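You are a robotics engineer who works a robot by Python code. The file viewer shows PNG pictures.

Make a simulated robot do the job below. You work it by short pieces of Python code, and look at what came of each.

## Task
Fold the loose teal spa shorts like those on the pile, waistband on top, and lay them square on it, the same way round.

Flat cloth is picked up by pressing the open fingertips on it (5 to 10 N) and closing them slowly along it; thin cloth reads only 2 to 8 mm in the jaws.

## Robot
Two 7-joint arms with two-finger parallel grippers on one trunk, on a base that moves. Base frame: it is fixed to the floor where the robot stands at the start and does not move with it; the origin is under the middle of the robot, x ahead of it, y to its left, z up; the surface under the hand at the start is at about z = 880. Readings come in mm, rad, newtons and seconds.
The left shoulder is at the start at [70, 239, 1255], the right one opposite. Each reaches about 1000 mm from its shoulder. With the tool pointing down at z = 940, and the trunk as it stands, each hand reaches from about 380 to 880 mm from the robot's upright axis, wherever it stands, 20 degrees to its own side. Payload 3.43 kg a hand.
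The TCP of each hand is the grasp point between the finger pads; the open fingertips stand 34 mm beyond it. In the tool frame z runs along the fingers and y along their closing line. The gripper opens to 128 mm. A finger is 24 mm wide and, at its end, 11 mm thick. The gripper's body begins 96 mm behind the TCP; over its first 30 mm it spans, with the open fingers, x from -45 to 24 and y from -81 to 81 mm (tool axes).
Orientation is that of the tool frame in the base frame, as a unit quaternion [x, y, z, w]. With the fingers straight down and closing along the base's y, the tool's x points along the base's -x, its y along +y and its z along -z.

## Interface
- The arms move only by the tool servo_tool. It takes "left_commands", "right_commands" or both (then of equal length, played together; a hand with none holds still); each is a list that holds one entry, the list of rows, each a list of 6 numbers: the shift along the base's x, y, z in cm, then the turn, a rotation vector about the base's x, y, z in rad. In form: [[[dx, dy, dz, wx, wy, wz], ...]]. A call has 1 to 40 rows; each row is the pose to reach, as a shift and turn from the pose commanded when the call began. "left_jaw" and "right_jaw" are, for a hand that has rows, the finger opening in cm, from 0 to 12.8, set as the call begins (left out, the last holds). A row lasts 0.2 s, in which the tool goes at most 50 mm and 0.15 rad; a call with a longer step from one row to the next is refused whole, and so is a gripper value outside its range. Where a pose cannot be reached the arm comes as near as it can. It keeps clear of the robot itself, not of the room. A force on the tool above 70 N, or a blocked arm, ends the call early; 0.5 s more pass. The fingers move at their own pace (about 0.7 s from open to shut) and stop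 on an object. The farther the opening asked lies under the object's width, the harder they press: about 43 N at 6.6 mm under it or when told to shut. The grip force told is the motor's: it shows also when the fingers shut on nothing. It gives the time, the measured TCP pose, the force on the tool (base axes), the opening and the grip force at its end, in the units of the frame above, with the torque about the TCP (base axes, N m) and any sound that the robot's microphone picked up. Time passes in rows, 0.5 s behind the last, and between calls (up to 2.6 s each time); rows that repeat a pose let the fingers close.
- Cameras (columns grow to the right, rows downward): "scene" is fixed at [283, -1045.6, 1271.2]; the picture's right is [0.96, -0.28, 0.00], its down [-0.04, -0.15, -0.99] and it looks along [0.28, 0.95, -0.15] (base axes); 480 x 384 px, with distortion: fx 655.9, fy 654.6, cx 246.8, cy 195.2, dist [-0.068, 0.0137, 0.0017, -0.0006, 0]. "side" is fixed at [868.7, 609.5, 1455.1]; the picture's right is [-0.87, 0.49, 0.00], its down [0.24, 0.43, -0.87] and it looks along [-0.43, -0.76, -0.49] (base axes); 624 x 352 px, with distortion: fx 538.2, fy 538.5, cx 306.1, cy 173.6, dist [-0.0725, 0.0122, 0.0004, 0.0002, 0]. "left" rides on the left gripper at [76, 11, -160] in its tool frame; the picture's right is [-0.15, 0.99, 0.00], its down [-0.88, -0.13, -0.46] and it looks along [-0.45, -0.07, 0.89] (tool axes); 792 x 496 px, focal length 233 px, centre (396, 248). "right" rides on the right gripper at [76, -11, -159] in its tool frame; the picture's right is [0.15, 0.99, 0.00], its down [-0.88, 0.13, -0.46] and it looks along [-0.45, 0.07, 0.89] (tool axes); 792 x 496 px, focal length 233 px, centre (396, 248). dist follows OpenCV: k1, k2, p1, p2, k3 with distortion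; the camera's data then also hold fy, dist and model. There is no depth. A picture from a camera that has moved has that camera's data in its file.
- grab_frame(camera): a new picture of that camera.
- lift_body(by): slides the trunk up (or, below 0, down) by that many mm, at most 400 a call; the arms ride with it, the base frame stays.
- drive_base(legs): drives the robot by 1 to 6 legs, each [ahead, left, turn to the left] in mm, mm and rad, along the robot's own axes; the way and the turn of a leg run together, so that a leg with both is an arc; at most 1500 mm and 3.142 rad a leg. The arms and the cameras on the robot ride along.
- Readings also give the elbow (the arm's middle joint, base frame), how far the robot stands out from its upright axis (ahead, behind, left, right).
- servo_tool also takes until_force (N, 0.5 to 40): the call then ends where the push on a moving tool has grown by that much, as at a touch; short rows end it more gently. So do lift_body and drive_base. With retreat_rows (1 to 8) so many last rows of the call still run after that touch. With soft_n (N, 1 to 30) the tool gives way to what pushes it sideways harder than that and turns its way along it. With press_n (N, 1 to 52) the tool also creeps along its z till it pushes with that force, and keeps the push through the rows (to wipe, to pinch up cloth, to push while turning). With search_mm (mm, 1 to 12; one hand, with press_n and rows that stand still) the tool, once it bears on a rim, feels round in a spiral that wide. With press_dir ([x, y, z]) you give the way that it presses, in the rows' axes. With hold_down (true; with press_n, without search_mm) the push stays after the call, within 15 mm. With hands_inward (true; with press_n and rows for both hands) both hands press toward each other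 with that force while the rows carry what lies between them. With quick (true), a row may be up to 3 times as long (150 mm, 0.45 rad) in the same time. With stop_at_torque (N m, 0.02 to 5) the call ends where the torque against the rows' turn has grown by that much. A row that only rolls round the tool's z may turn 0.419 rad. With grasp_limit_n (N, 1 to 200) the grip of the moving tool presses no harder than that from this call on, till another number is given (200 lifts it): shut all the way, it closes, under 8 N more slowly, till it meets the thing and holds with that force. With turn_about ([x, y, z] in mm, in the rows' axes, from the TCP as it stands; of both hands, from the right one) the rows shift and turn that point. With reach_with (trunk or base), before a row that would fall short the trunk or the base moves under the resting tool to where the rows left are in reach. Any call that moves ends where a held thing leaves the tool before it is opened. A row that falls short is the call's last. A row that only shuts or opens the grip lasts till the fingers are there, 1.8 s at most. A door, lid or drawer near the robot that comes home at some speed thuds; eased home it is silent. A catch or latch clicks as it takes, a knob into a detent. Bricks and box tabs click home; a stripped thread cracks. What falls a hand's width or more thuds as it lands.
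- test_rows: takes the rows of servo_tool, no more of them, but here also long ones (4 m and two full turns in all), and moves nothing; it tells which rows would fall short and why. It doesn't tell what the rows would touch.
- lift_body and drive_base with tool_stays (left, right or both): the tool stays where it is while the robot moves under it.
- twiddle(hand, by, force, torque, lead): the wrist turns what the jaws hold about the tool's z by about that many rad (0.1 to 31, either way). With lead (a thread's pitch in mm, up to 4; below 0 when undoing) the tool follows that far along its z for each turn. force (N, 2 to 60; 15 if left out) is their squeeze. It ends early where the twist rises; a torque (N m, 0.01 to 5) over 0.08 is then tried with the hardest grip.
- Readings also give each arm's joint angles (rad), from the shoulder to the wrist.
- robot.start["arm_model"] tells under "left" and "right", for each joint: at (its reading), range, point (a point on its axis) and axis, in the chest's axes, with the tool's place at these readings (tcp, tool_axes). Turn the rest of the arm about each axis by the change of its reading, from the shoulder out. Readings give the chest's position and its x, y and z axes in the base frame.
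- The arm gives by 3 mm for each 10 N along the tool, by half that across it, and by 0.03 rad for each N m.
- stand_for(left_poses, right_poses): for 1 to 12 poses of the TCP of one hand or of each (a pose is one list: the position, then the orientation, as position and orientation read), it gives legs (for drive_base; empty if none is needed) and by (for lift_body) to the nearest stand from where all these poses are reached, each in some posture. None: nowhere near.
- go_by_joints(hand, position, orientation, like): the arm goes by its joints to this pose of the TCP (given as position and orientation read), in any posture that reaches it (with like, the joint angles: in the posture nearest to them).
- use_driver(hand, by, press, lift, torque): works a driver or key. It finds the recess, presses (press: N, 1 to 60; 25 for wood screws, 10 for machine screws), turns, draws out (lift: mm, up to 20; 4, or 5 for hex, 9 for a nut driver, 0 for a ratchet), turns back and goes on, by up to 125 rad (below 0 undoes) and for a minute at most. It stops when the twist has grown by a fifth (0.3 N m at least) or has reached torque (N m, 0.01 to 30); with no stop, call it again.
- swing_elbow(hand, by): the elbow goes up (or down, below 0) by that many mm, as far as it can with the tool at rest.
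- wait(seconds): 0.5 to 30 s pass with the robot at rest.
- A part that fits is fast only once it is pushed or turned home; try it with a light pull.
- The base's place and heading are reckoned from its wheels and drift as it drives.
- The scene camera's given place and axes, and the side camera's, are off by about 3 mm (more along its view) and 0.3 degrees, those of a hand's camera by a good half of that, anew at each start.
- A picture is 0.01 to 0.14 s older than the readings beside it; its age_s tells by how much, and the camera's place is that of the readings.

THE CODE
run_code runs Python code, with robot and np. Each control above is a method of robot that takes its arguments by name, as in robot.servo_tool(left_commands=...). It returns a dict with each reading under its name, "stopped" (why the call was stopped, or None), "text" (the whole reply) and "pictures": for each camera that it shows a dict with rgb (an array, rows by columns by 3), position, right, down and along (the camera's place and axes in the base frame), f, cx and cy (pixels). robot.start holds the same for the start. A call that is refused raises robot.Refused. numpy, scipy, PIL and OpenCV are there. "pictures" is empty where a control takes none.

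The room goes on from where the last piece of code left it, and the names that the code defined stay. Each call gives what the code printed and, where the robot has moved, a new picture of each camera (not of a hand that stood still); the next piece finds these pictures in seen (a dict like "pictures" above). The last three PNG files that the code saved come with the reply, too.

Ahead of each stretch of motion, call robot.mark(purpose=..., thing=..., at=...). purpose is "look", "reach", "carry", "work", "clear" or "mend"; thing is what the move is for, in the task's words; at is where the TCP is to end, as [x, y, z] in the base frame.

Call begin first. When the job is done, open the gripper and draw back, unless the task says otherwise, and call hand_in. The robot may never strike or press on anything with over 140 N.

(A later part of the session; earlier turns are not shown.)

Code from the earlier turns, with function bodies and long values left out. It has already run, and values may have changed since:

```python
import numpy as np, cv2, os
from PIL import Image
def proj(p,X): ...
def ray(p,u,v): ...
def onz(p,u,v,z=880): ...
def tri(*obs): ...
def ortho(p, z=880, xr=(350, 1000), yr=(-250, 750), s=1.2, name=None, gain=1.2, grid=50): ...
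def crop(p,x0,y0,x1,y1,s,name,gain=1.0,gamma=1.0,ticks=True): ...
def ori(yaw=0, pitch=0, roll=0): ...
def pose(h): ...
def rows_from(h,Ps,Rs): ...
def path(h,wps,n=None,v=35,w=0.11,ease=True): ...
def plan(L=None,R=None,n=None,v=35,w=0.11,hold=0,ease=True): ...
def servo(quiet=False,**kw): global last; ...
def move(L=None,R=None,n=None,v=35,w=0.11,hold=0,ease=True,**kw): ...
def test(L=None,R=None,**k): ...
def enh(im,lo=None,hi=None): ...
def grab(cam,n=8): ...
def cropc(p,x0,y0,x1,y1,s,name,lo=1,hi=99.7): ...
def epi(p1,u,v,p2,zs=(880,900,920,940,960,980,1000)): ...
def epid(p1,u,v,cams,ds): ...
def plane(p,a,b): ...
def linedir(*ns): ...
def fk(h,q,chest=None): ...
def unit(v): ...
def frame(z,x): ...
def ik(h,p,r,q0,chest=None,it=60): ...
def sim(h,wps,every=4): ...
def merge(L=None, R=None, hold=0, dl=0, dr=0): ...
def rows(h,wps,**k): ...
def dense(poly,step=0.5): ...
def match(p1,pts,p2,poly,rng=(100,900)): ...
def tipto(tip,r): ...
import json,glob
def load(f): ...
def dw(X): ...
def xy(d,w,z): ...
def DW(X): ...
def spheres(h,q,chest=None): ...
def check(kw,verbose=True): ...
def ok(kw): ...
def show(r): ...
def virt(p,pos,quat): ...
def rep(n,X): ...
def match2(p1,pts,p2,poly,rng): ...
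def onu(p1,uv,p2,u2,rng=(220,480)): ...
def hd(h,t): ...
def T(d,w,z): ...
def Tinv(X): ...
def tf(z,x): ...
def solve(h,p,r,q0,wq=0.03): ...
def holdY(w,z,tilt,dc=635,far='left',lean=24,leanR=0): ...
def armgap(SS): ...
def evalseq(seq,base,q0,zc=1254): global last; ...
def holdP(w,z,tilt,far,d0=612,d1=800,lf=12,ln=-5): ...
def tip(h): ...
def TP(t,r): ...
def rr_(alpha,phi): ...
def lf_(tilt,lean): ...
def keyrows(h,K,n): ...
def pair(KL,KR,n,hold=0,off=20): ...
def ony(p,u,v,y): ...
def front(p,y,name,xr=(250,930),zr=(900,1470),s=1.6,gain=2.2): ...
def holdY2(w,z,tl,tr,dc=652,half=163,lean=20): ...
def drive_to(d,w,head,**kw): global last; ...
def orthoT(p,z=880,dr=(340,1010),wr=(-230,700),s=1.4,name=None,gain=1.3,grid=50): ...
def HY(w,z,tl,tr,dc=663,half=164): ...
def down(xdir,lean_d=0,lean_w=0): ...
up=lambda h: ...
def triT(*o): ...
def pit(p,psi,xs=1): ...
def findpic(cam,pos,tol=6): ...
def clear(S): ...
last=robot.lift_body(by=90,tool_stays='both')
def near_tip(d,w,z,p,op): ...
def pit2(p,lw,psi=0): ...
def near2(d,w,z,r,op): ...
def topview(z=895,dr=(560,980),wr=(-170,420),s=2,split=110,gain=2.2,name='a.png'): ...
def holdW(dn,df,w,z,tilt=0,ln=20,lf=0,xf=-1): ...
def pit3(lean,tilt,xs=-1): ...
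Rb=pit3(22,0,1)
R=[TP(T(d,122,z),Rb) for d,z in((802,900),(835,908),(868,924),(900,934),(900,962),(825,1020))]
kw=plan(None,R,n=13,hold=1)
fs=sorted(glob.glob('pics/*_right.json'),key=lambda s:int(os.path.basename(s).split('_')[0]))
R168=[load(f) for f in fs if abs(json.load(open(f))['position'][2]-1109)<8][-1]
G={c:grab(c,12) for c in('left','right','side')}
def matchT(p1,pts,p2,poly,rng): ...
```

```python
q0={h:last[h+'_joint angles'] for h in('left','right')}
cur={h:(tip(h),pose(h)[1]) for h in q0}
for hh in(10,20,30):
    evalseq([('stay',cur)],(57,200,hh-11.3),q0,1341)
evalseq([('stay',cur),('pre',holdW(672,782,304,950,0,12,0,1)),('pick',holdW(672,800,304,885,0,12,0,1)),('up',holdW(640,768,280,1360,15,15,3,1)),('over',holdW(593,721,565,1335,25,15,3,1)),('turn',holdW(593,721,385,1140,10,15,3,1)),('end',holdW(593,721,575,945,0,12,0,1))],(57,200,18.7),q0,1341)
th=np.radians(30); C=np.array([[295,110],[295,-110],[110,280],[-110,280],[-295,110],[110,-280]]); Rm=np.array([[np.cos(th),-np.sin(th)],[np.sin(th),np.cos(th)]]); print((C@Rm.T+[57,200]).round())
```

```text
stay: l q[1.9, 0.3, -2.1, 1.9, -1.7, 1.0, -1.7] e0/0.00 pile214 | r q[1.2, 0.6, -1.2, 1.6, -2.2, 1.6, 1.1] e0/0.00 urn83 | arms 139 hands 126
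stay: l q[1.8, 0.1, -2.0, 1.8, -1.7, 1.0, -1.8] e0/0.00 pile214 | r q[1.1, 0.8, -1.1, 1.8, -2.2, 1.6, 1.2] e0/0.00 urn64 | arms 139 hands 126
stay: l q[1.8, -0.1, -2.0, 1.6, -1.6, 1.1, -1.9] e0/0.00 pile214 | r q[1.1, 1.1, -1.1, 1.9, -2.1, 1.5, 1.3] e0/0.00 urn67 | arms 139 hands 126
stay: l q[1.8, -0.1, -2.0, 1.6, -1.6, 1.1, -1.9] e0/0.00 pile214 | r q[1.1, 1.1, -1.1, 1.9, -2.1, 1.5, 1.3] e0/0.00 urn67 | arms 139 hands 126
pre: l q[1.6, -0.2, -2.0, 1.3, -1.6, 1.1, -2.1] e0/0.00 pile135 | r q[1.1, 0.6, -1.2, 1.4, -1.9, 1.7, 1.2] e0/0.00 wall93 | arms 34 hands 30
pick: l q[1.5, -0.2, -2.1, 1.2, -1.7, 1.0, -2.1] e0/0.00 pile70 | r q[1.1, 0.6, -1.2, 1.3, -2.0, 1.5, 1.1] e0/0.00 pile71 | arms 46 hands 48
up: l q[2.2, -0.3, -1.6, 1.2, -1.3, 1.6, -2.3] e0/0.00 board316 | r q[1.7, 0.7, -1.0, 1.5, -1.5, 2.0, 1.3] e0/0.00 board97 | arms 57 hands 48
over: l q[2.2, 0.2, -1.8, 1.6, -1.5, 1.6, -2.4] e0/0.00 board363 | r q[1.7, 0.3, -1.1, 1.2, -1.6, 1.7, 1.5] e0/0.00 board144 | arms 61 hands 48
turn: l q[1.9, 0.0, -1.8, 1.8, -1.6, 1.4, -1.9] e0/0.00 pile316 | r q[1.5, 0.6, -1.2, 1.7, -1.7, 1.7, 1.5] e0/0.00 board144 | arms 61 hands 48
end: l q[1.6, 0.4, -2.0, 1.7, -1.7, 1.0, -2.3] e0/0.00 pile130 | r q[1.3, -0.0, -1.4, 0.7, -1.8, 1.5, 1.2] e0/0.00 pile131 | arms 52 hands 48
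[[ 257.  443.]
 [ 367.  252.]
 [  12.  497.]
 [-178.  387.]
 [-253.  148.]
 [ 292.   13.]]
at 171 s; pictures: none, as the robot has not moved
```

```python
robot.mark(purpose="reach",thing="waistband of the shorts",at=[float(x) for x in pose('right')[0]])
drive_to(56,200,17.5,tool_stays='both')
H=holdW(672,786,303,935,0,14,0,1)
L=[TP(*H['left'])]; R=[TP(T(800,240,1000),pit3(8,0,1)),TP(*H['right'])]
kw=plan(L,R,n=10,hold=1)
if ok(kw):
    robot.mark(purpose="reach",thing="waistband of the shorts",at=[float(x) for x in R[-1][0]])
    r=servo(**kw,left_jaw=5.0,right_jaw=5.0)
    G={c:grab(c,8) for c in('left','right')}
    orthoT(G['left'],z=888,dr=(540,860),wr=(200,680),s=2.6,gain=2.4,name='a.png',grid=20)
    orthoT(G['right'],z=888,dr=(660,960),wr=(200,680),s=2.6,gain=2.4,name='b.png',grid=20)
```

```text
leg [ -5. -13.] 0.505
t 175.6 stopped None
left [676.9, 224.3, 1063.1] [0.091, 0.988, -0.013, 0.128] F [-0.1, 0.7, -0.7] w 50.3 0.0 elbow [495.0, 525.0, 1426.0] q [1.798, -0.021, -1.974, 1.679, -1.642, 1.045, -1.909]
right [824.0, -29.7, 1051.0] [0.978, -0.09, 0.189, 0.015] F [0.8, 0.1, 0.7] w 119.7 0.1 elbow [550.0, -297.0, 1240.0] q [1.059, 1.056, -1.073, 1.908, -2.155, 1.569, 1.258]
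[97.3, 183.8, 0.324] [ 59. 199.   0.] [99.5, 181.2, 1341.8]
('right', 'urn') min 64 at row 0 end 183
rows 11 arm-arm 43 at 9 ik err {'left': np.float64(0.0), 'right': np.float64(0.0)} {'left': [1.61, -0.2, -2.04, 1.36, -1.67, 0.99, -2.01], 'right': [1.11, 0.6, -1.12, 1.39, -1.98, 1.66, 1.2]}
every row is in reach
t 178.9 stopped None
left [710.0, 169.0, 968.3] [0.099, 0.987, -0.011, 0.122] F [-0.2, 0.2, -0.6] w 50.3 0.1 elbow [514.0, 455.0, 1344.0] q [1.611, -0.195, -2.035, 1.388, -1.691, 1.0, -1.993]
right [829.3, 144.4, 969.2] [0.995, -0.098, 0.001, -0.002] F [0.5, 0.0, 0.0] w 50.2 0.0 elbow [622.0, -127.0, 1187.0] q [1.098, 0.606, -1.112, 1.421, -1.984, 1.669, 1.218]
at 179 s; pictures: scene, right, left, side, a.png, b.png
```

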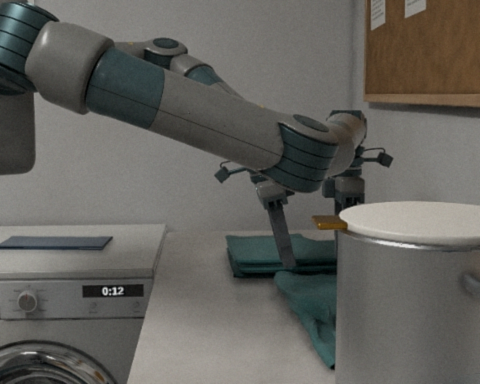

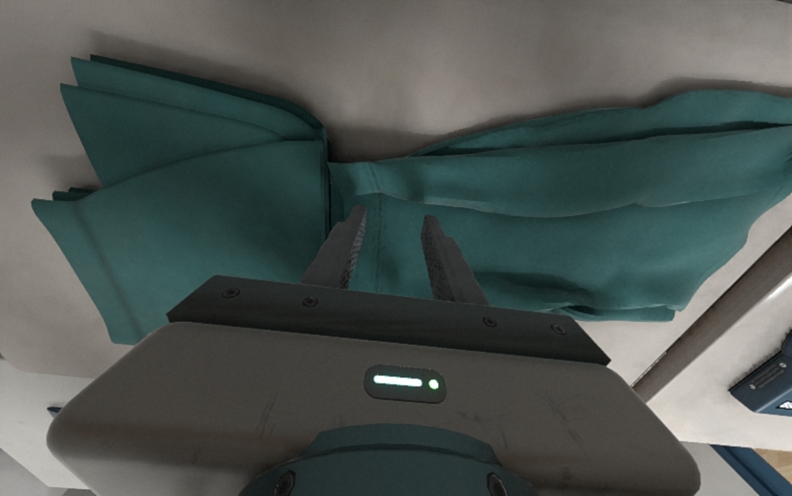

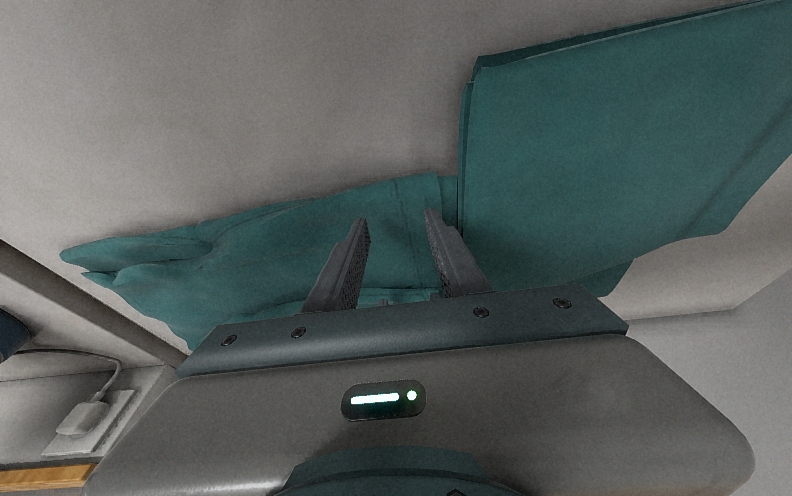

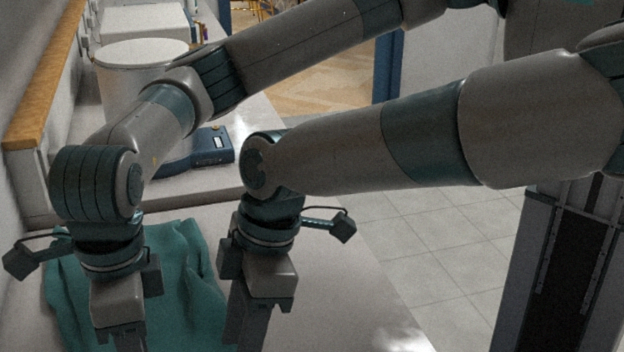

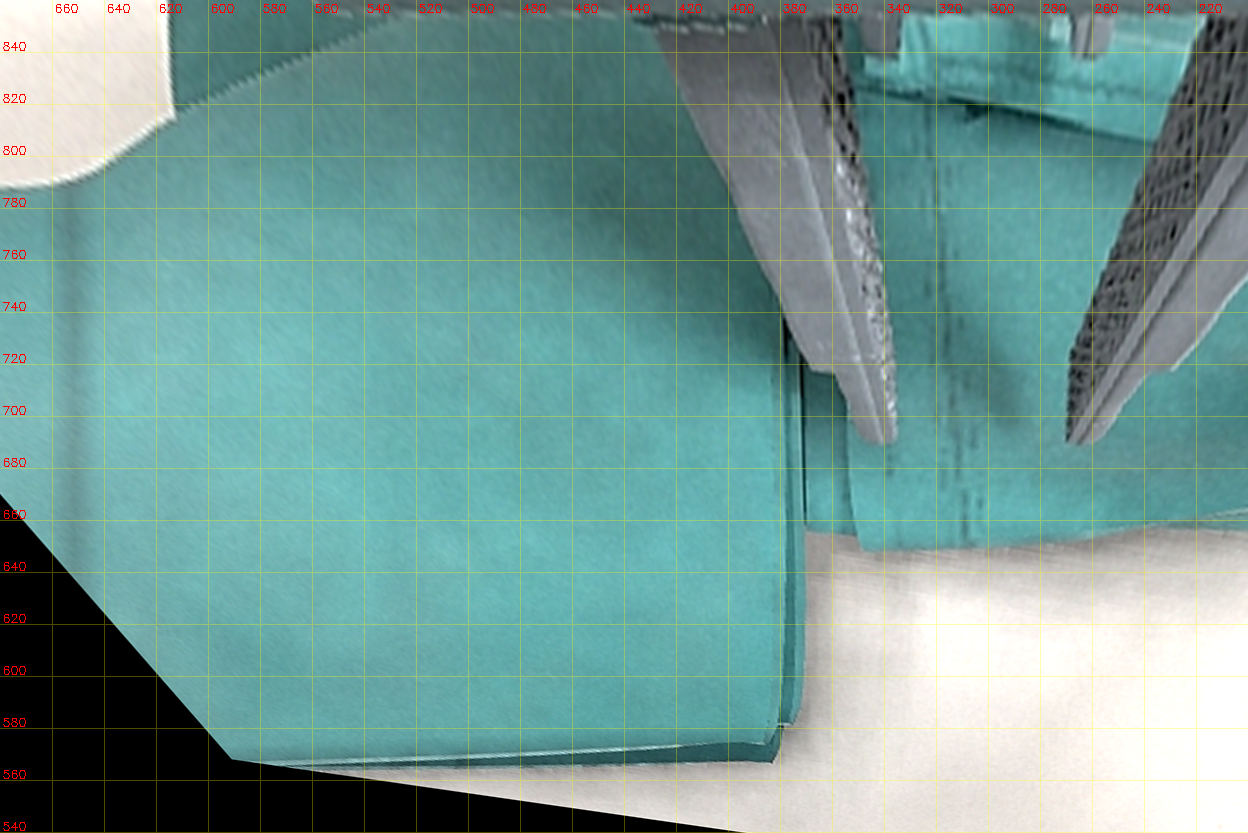

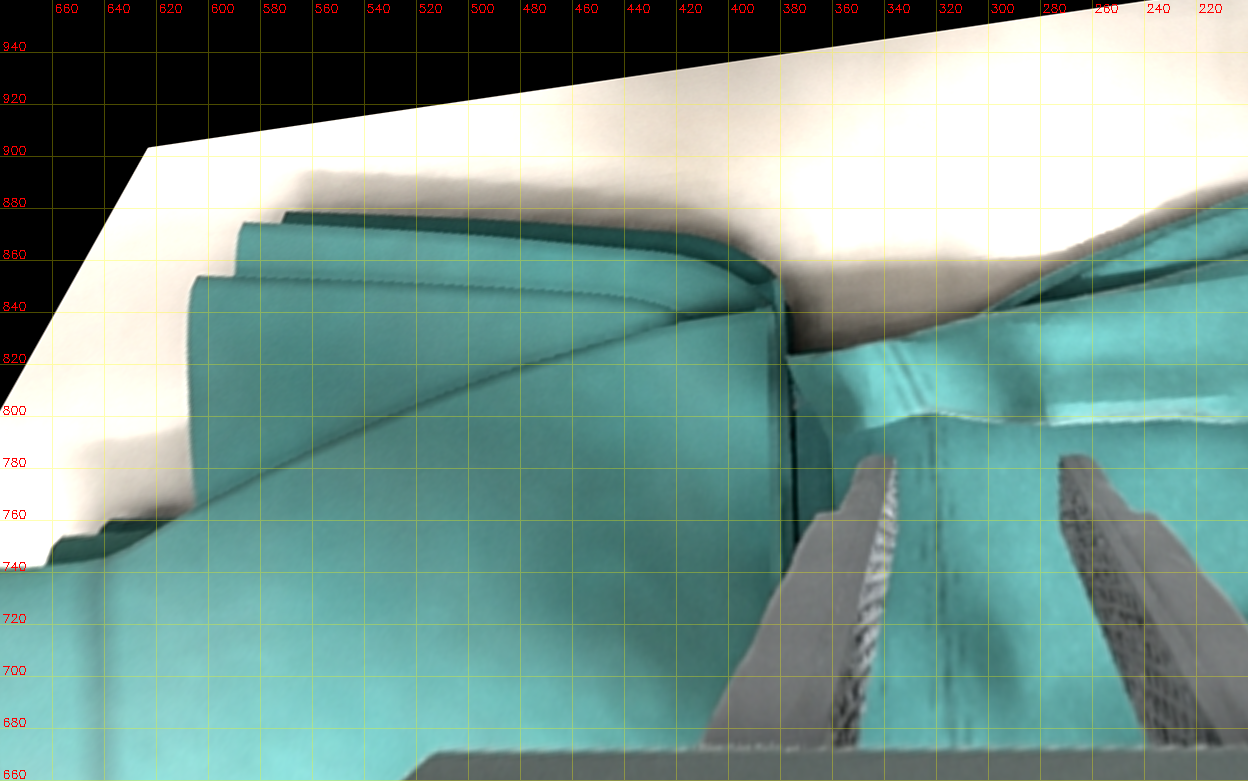

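```python
print(Tinv(tip('left')),Tinv(tip('right')))
```

```text
[671.39238593 304.90628146 935.32138692] [784.98334132 304.24097736 935.20034012]
at 179 s; pictures: none, as the robot has not moved
```

```python
pl=grab('left');pr=grab('right');ps=grab('side');pc=grab('scene')
a=np.clip(np.vstack([pl['rgb'],pr['rgb']])*1.3,0,255).astype(np.uint8)
Image.fromarray(cv2.resize(a,None,fx=1.3,fy=1.3,interpolation=cv2.INTER_CUBIC)).save('a.png')
b1=orthoT(pl,z=886,dr=(600,900),wr=(200,450),s=2.5,grid=25,gain=1.6);b2=orthoT(pr,z=886,dr=(600,900),wr=(200,450),s=2.5,grid=25,gain=1.6)
Image.fromarray(np.hstack([b1,b2])).save('b.png')
crop(ps,0,0,624,352,2,'c.png',gain=1.2);
```

```text
at 179 s; pictures: a.png, b.png, c.png
```

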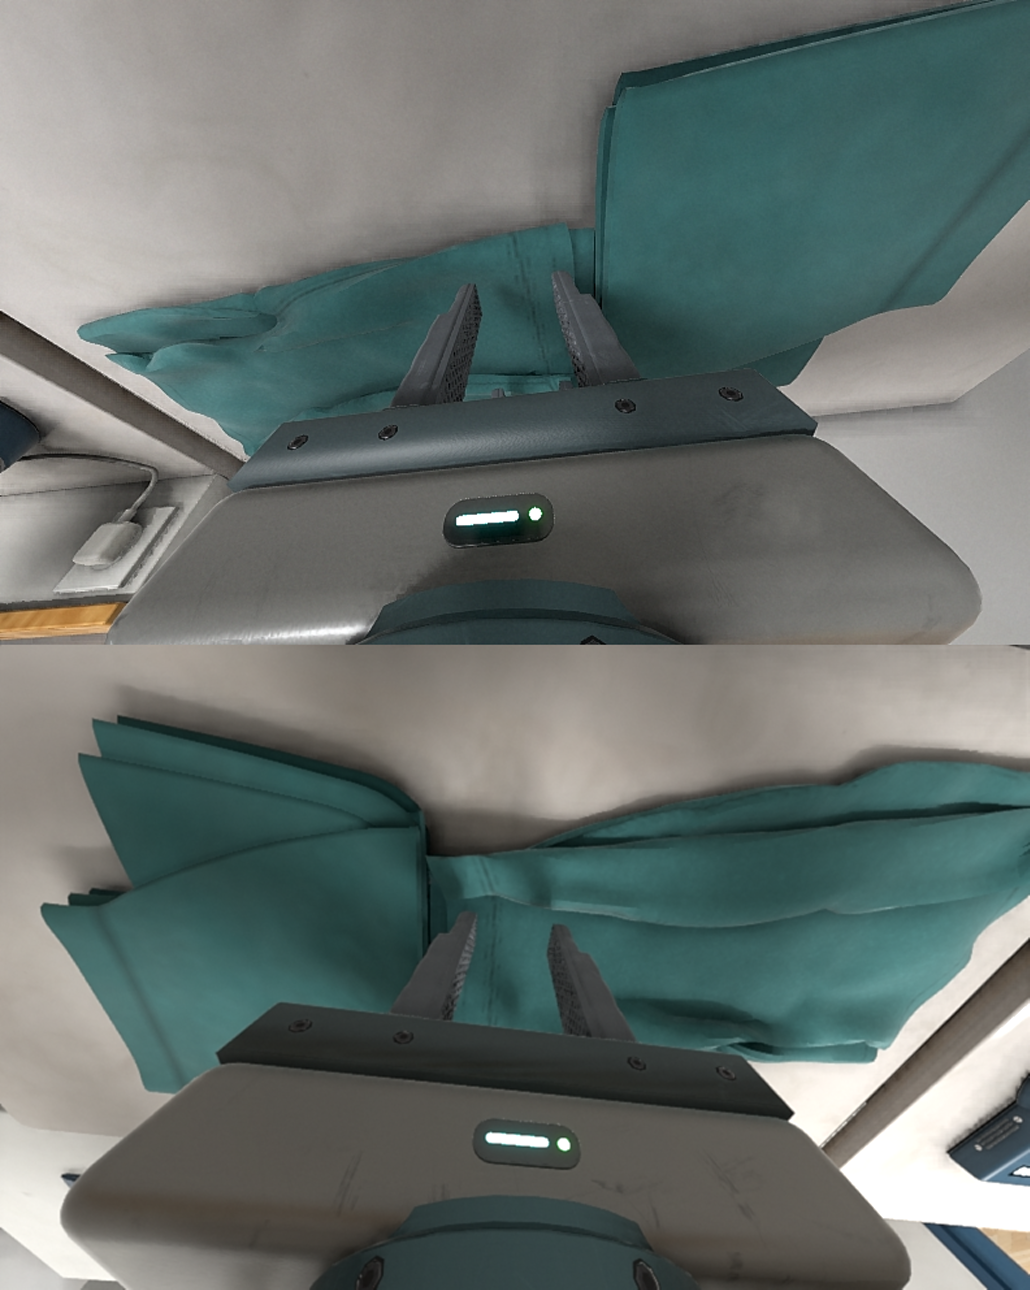

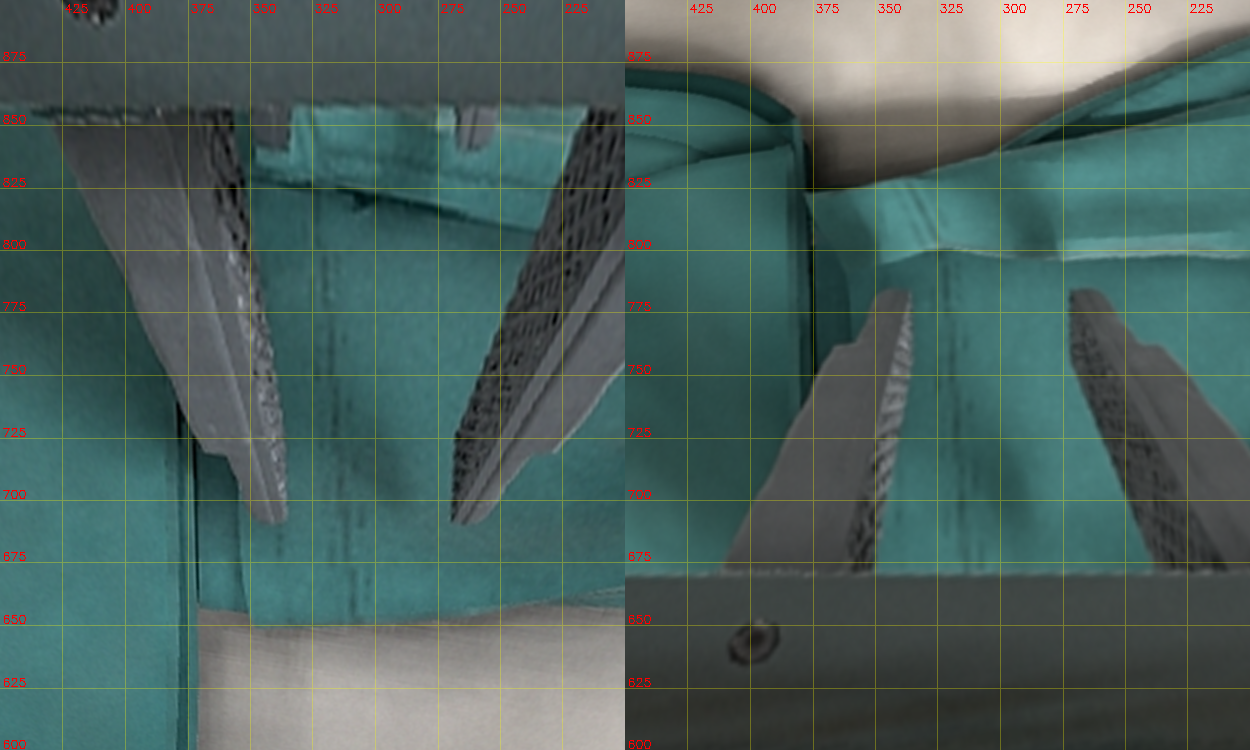

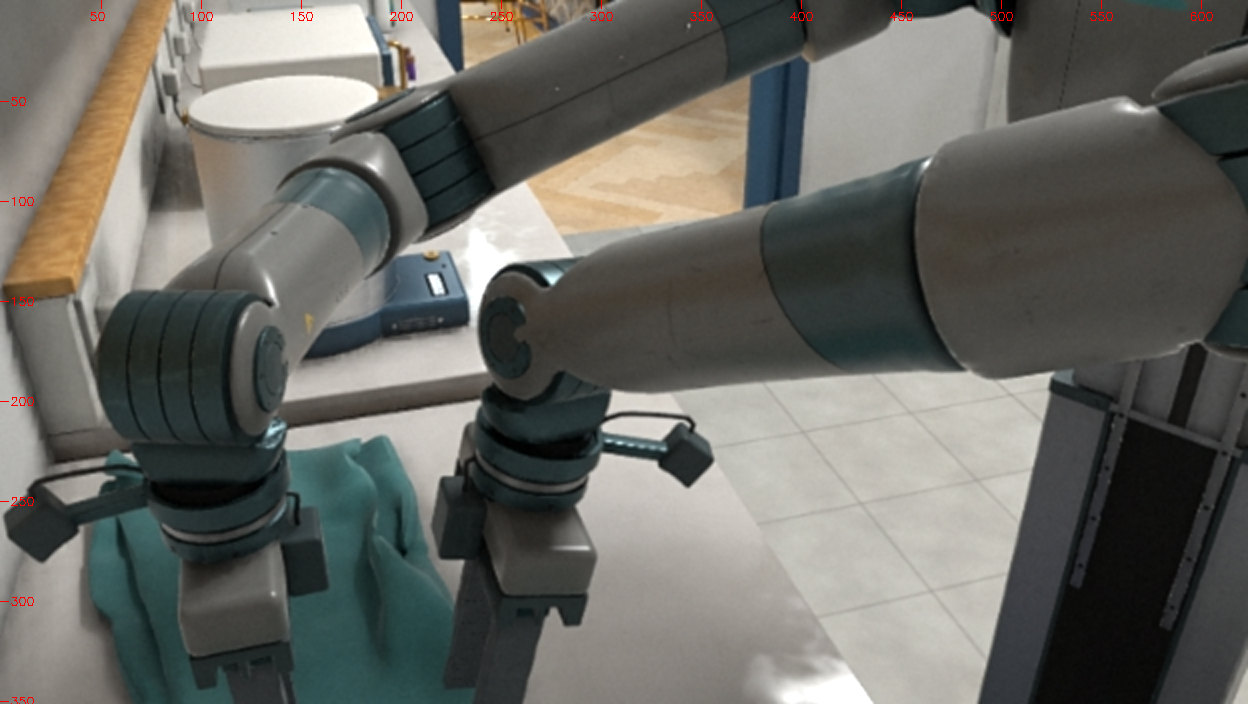

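```python
robot.mark(purpose='reach',thing='loose teal spa shorts (doubled waistband)',at=list(map(float,TP(T(672,312,888),pit3(14,0,-1))[0])))
rl=pit3(14,0,-1); rr_=pit3(0,0,1)
L=[TP(T(672,311,905),rl),TP(T(672,312,889),rl)]
R=[TP(T(785,313,905),rr_),TP(T(788,314,893),rr_),TP(T(798,314,889),rr_)]
kw=plan(L,R,n=7,hold=1)
if ok(kw):
    servo(**kw)
    print(Tinv(tip('left')),Tinv(tip('right')))
```

```text
rows 8 arm-arm 42 at 2 ik err {'left': np.float64(0.0), 'right': np.float64(0.0)} {'left': [1.53, -0.2, -2.08, 1.32, -1.73, 0.95, -2.02], 'right': [1.07, 0.54, -1.14, 1.26, -2.02, 1.58, 1.14]}
every row is in reach
t 181.0 stopped None
left [711.6, 175.4, 922.7] [0.095, 0.988, -0.011, 0.121] F [0.3, 0.0, 0.7] w 50.3 0.0 elbow [513.0, 452.0, 1312.0] q [1.536, -0.202, -2.079, 1.332, -1.738, 0.962, -1.995]
right [844.1, 151.8, 923.7] [0.995, -0.098, -0.001, 0.002] F [-1.3, 0.9, 0.9] w 50.2 0.0 elbow [620.0, -105.0, 1172.0] q [1.07, 0.55, -1.138, 1.281, -2.021, 1.592, 1.15]
[671.63696829 311.52286239 889.70388527] [797.93798036 314.11336227 889.70034012]
at 181 s; pictures: scene, right, left, side
```

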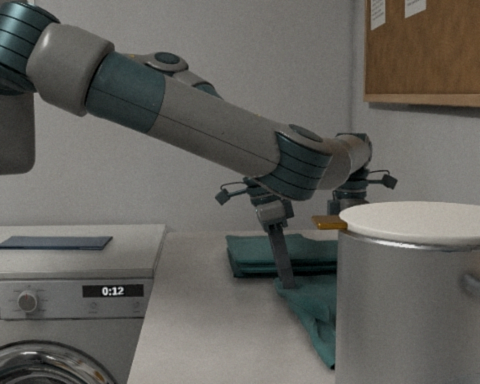

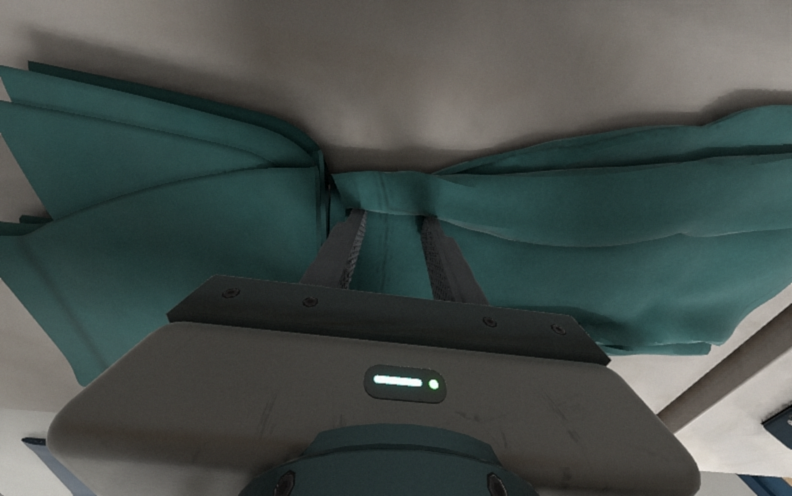

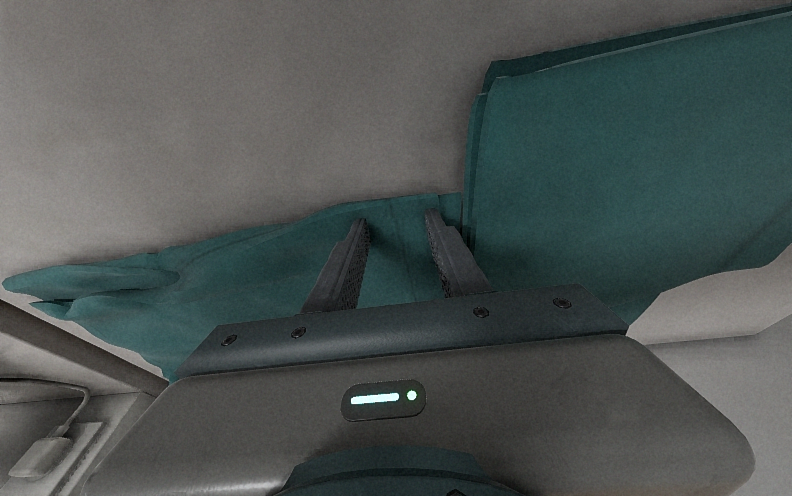

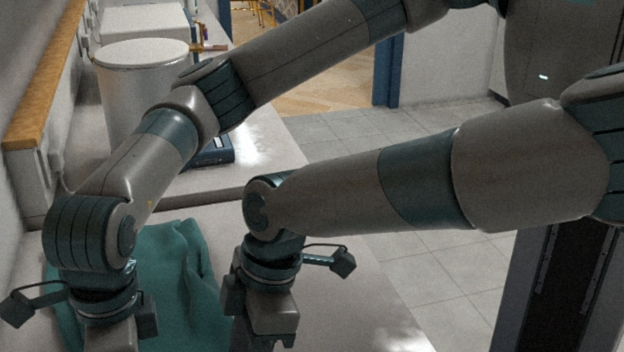

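```python
pl=grab('left');pr=grab('right')
a=crop(pl,310,160,510,300,5,None,gain=1.8);b=crop(pr,290,130,490,270,5,None,gain=1.8)
Image.fromarray(np.vstack([a,b])).save('a.png')
```

```text
at 181 s; pictures: a.png
```

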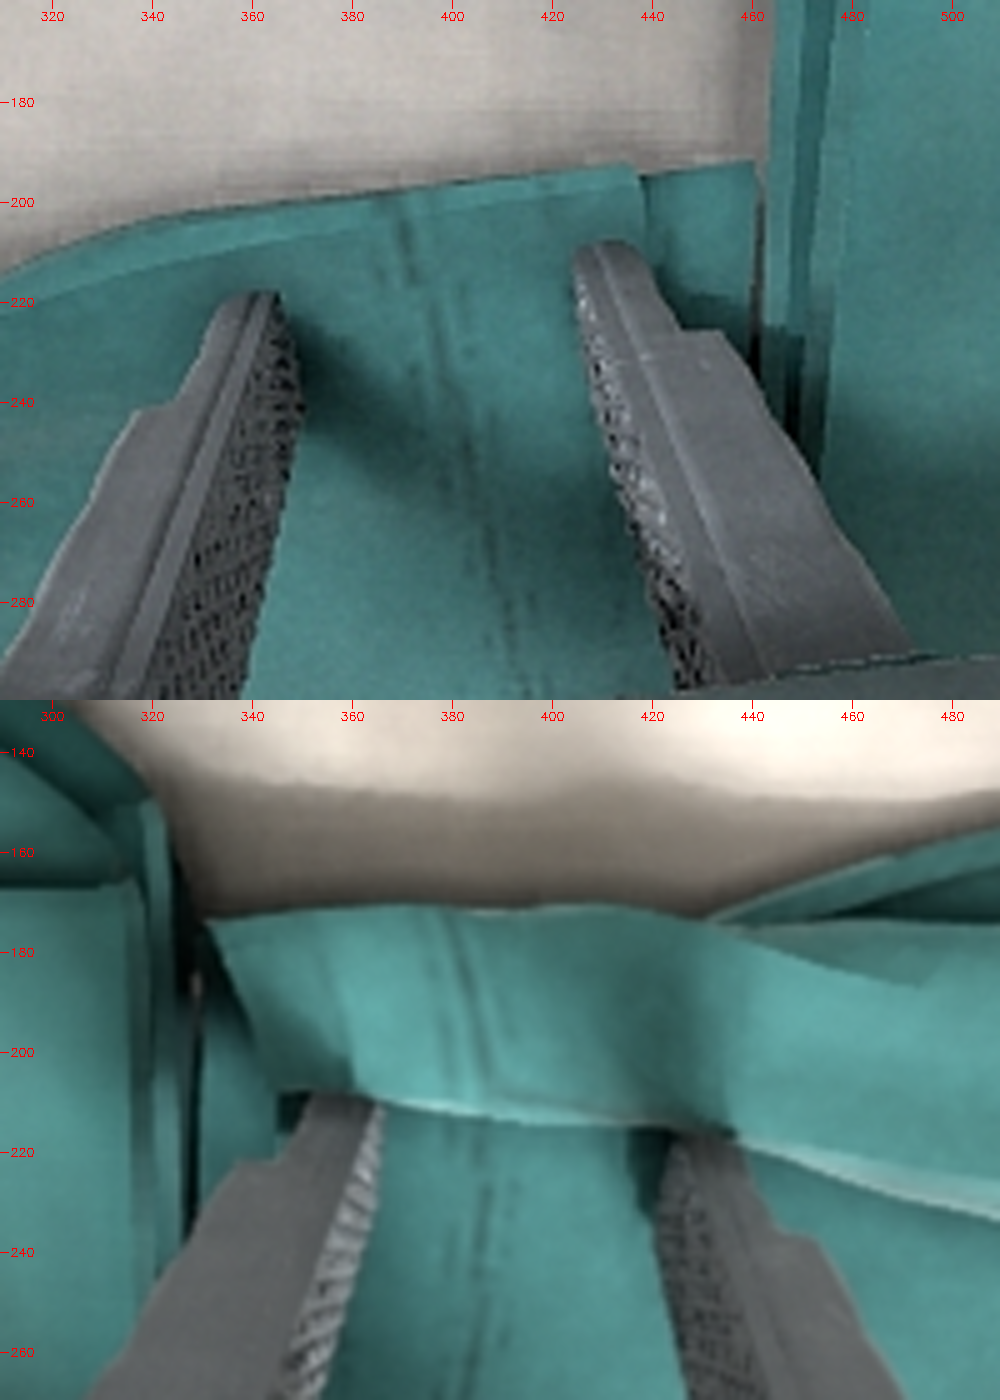

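```python
robot.mark(purpose='reach',thing='loose teal spa shorts (doubled waistband)',at=list(map(float,TP(T(672,312,882),pit3(14,0,-1))[0])))
Z=lambda n:[[[0.]*6]*n]
servo(left_commands=Z(5),right_commands=Z(5),press_n=8)
print(Tinv(tip('left')),Tinv(tip('right')))
if last['stopped'] is None and max(Tinv(tip('left'))[2],Tinv(tip('right'))[2])<888:
    servo(left_commands=Z(8),right_commands=Z(8),press_n=8,left_jaw=0,right_jaw=0)
    print(Tinv(tip('left')),Tinv(tip('right')))
```

```text
t 182.4 stopped None
left [711.9, 175.1, 920.8] [0.095, 0.988, -0.009, 0.122] F [-0.8, -0.4, 7.9] w 50.3 0.0 elbow [513.0, 450.0, 1309.0] q [1.529, -0.208, -2.08, 1.321, -1.738, 0.962, -1.998]
right [843.9, 151.8, 920.5] [0.995, -0.098, 0.0, 0.0] F [-0.3, 0.3, 7.2] w 50.2 0.0 elbow [620.0, -105.0, 1170.0] q [1.066, 0.548, -1.138, 1.274, -2.025, 1.581, 1.145]
[672.04175296 311.42854964 887.81748366] [797.79608565 314.21625629 886.5       ]
t 189.2 stopped None
left [713.3, 175.8, 921.5] [0.093, 0.988, -0.012, 0.123] F [2.4, 0.2, 8.7] w 6.1 10.3 elbow [513.0, 452.0, 1309.0] q [1.529, -0.202, -2.079, 1.321, -1.742, 0.956, -2.0]
right [843.4, 151.8, 920.5] [0.995, -0.098, 0.001, 0.002] F [-0.9, -0.4, 8.5] w 3.9 43.6 elbow [620.0, -104.0, 1170.0] q [1.066, 0.546, -1.141, 1.276, -2.026, 1.581, 1.148]
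[673.36396565 312.21144271 888.53849546] [797.38690799 313.9896507  886.50034012]
at 189 s; pictures: scene, right, left, side
```

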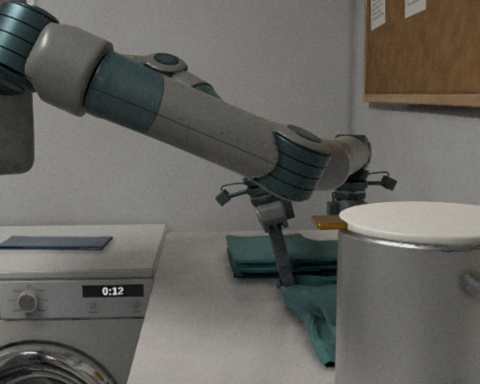

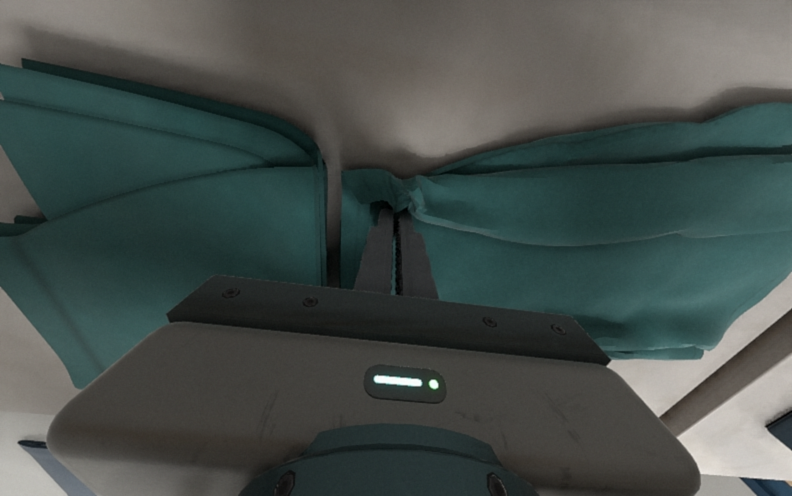

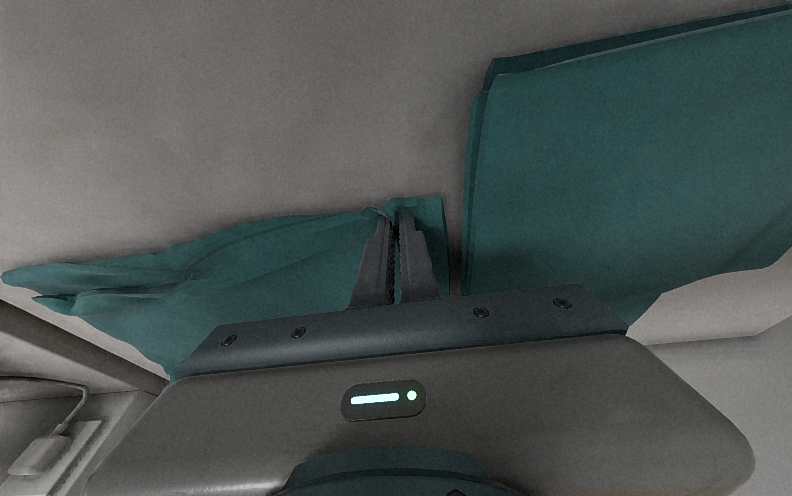

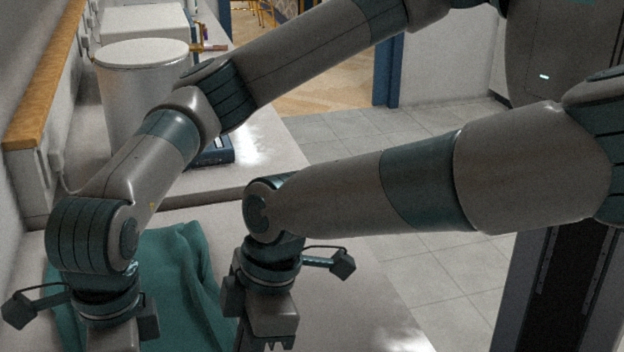

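```python
pl=grab('left');pr=grab('right')
a=crop(pl,320,170,480,290,6,None,gain=2.0);b=crop(pr,310,150,470,270,6,None,gain=2.0)
Image.fromarray(np.vstack([a,b])).save('a.png')
g=robot.grab_frame(camera='left'); print(g['text'][:900])
```

```text
taken
at 189 s; pictures: a.png
```

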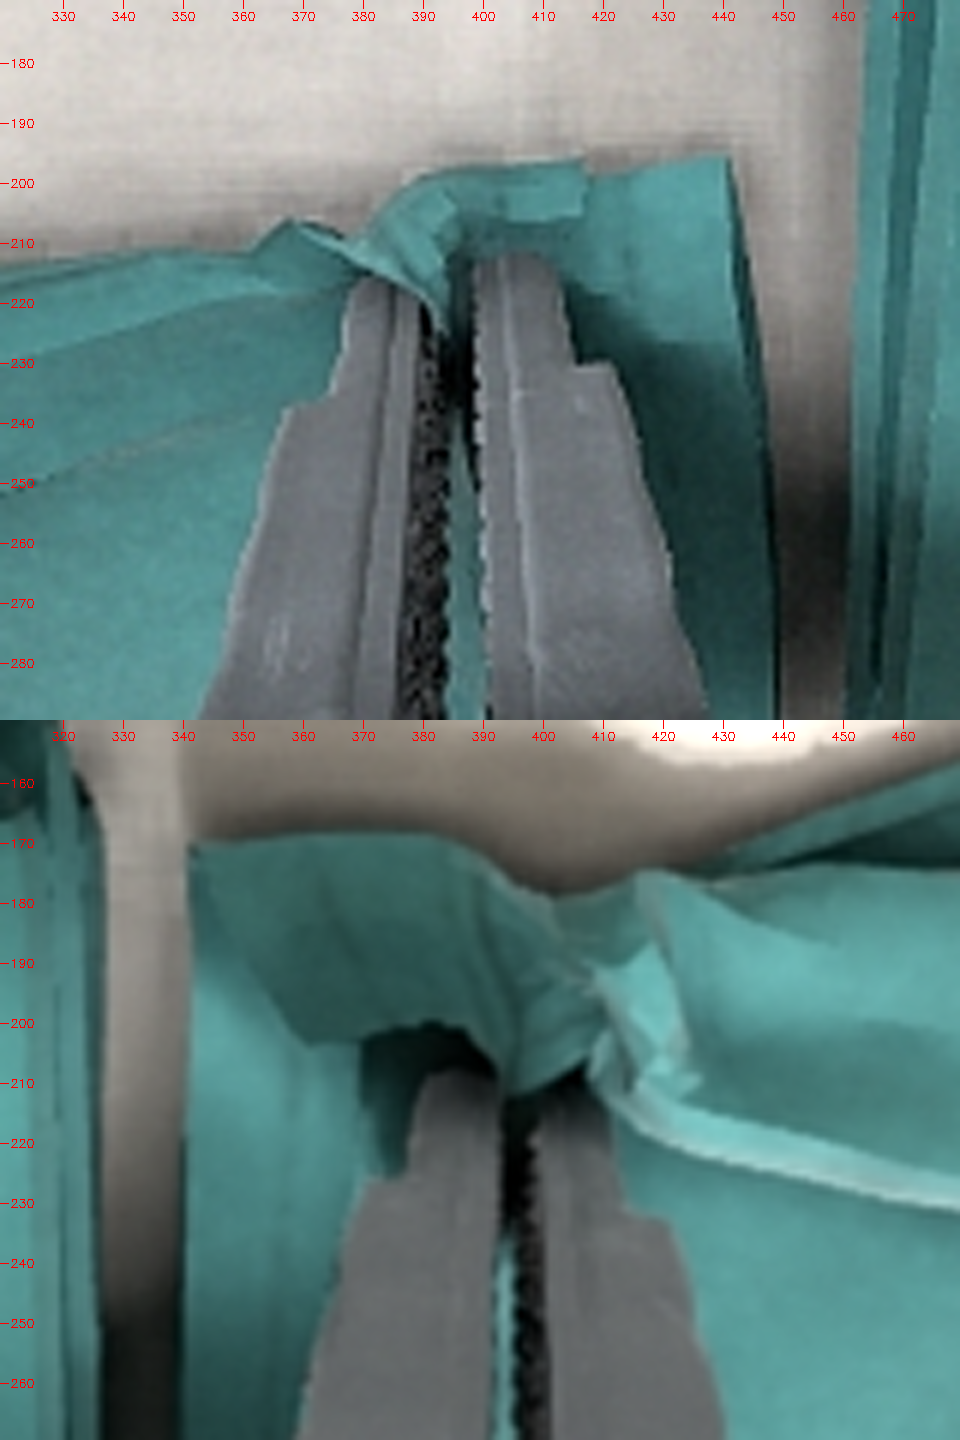

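```python
H=holdW(668,794,300,990,5,14,1,1)
robot.mark(purpose='carry',thing='loose teal spa shorts',at=list(map(float,TP(*H['left'])[0])))
kw=plan([TP(*H['left'])],[TP(*H['right'])],n=7)
kw=merge(kw['left_commands'][0],kw['right_commands'][0],dl=1,dr=1)
if ok(kw):
    servo(**kw)
    print(Tinv(tip('left')),Tinv(tip('right')))
```

```text
rows 8 arm-arm 48 at 0 ik err {'left': np.float64(0.0), 'right': np.float64(0.0)} {'left': [1.7, -0.23, -2.0, 1.39, -1.63, 1.11, -2.0], 'right': [1.14, 0.65, -1.06, 1.46, -1.93, 1.67, 1.2]}
every row is in reach
t 191.3 stopped None
left [704.8, 161.4, 1019.2] [0.104, 0.986, 0.031, 0.123] F [4.1, -0.9, -1.8] w 3.6 43.0 elbow [512.0, 439.0, 1382.0] q [1.7, -0.23, -1.993, 1.414, -1.644, 1.117, -1.977]
right [835.6, 134.6, 1020.0] [0.994, -0.097, 0.008, -0.04] F [-2.9, 0.5, -0.1] w 3.7 43.3 elbow [622.0, -150.0, 1207.0] q [1.134, 0.665, -1.058, 1.485, -1.92, 1.679, 1.215]
[667.583943   299.22071362 986.2951034 ] [793.29704108 298.48296674 986.11325291]
at 191 s; pictures: scene, right, left, side
```

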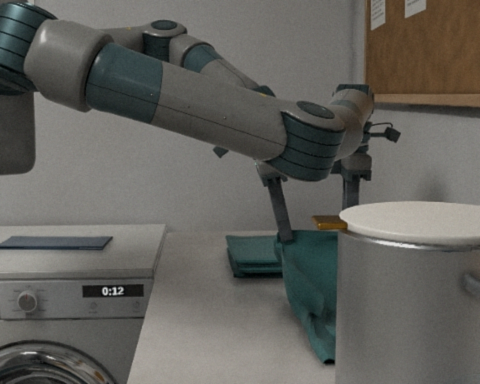

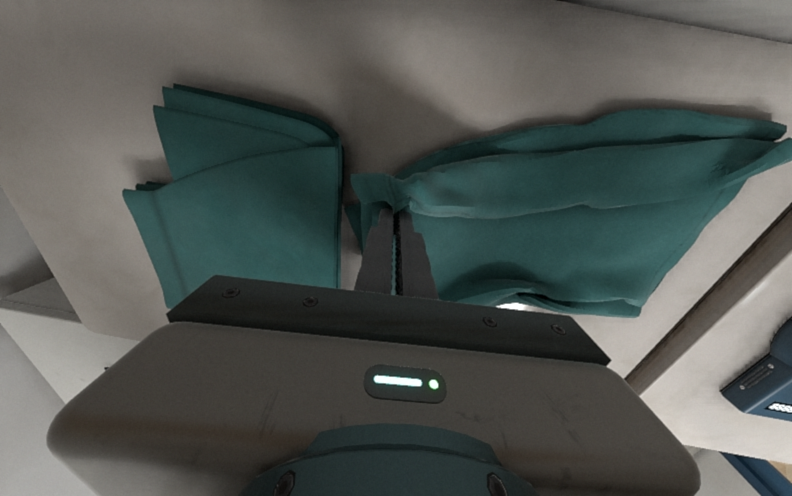

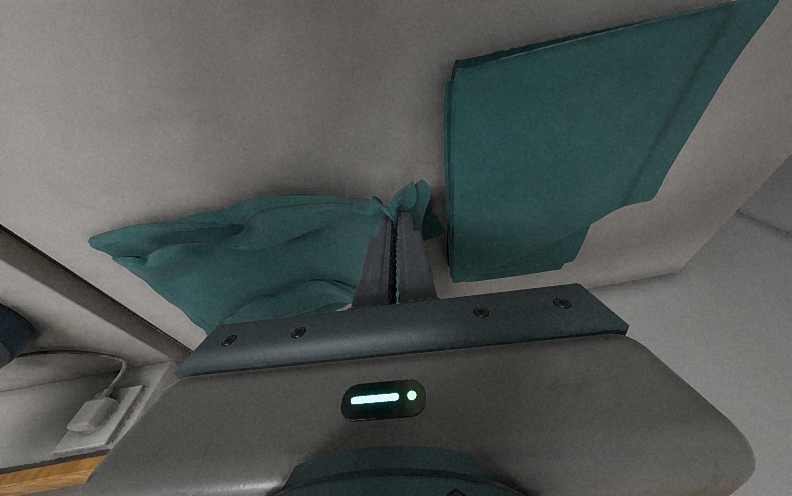

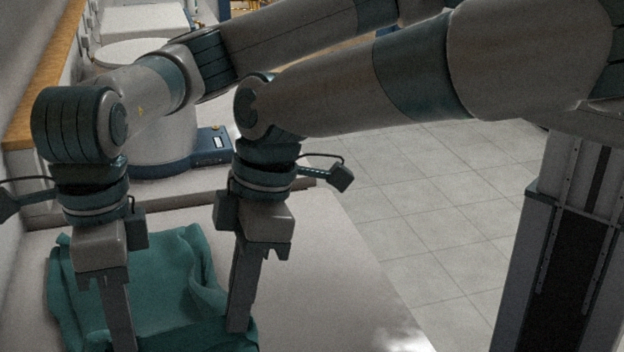

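```python
pl=grab('left');pr=grab('right');pc=grab('scene');ps=grab('side')
a=crop(pl,280,150,480,320,5,None,gain=2.0);b=crop(pr,300,130,500,300,5,None,gain=2.0)
Image.fromarray(np.vstack([a,b])).save('a.png')
crop(pc,220,200,380,384,6,'b.png',gain=2.0)
crop(ps,20,200,300,352,4,'c.png',gain=1.6);
```

```text
at 191 s; pictures: a.png, b.png, c.png
```

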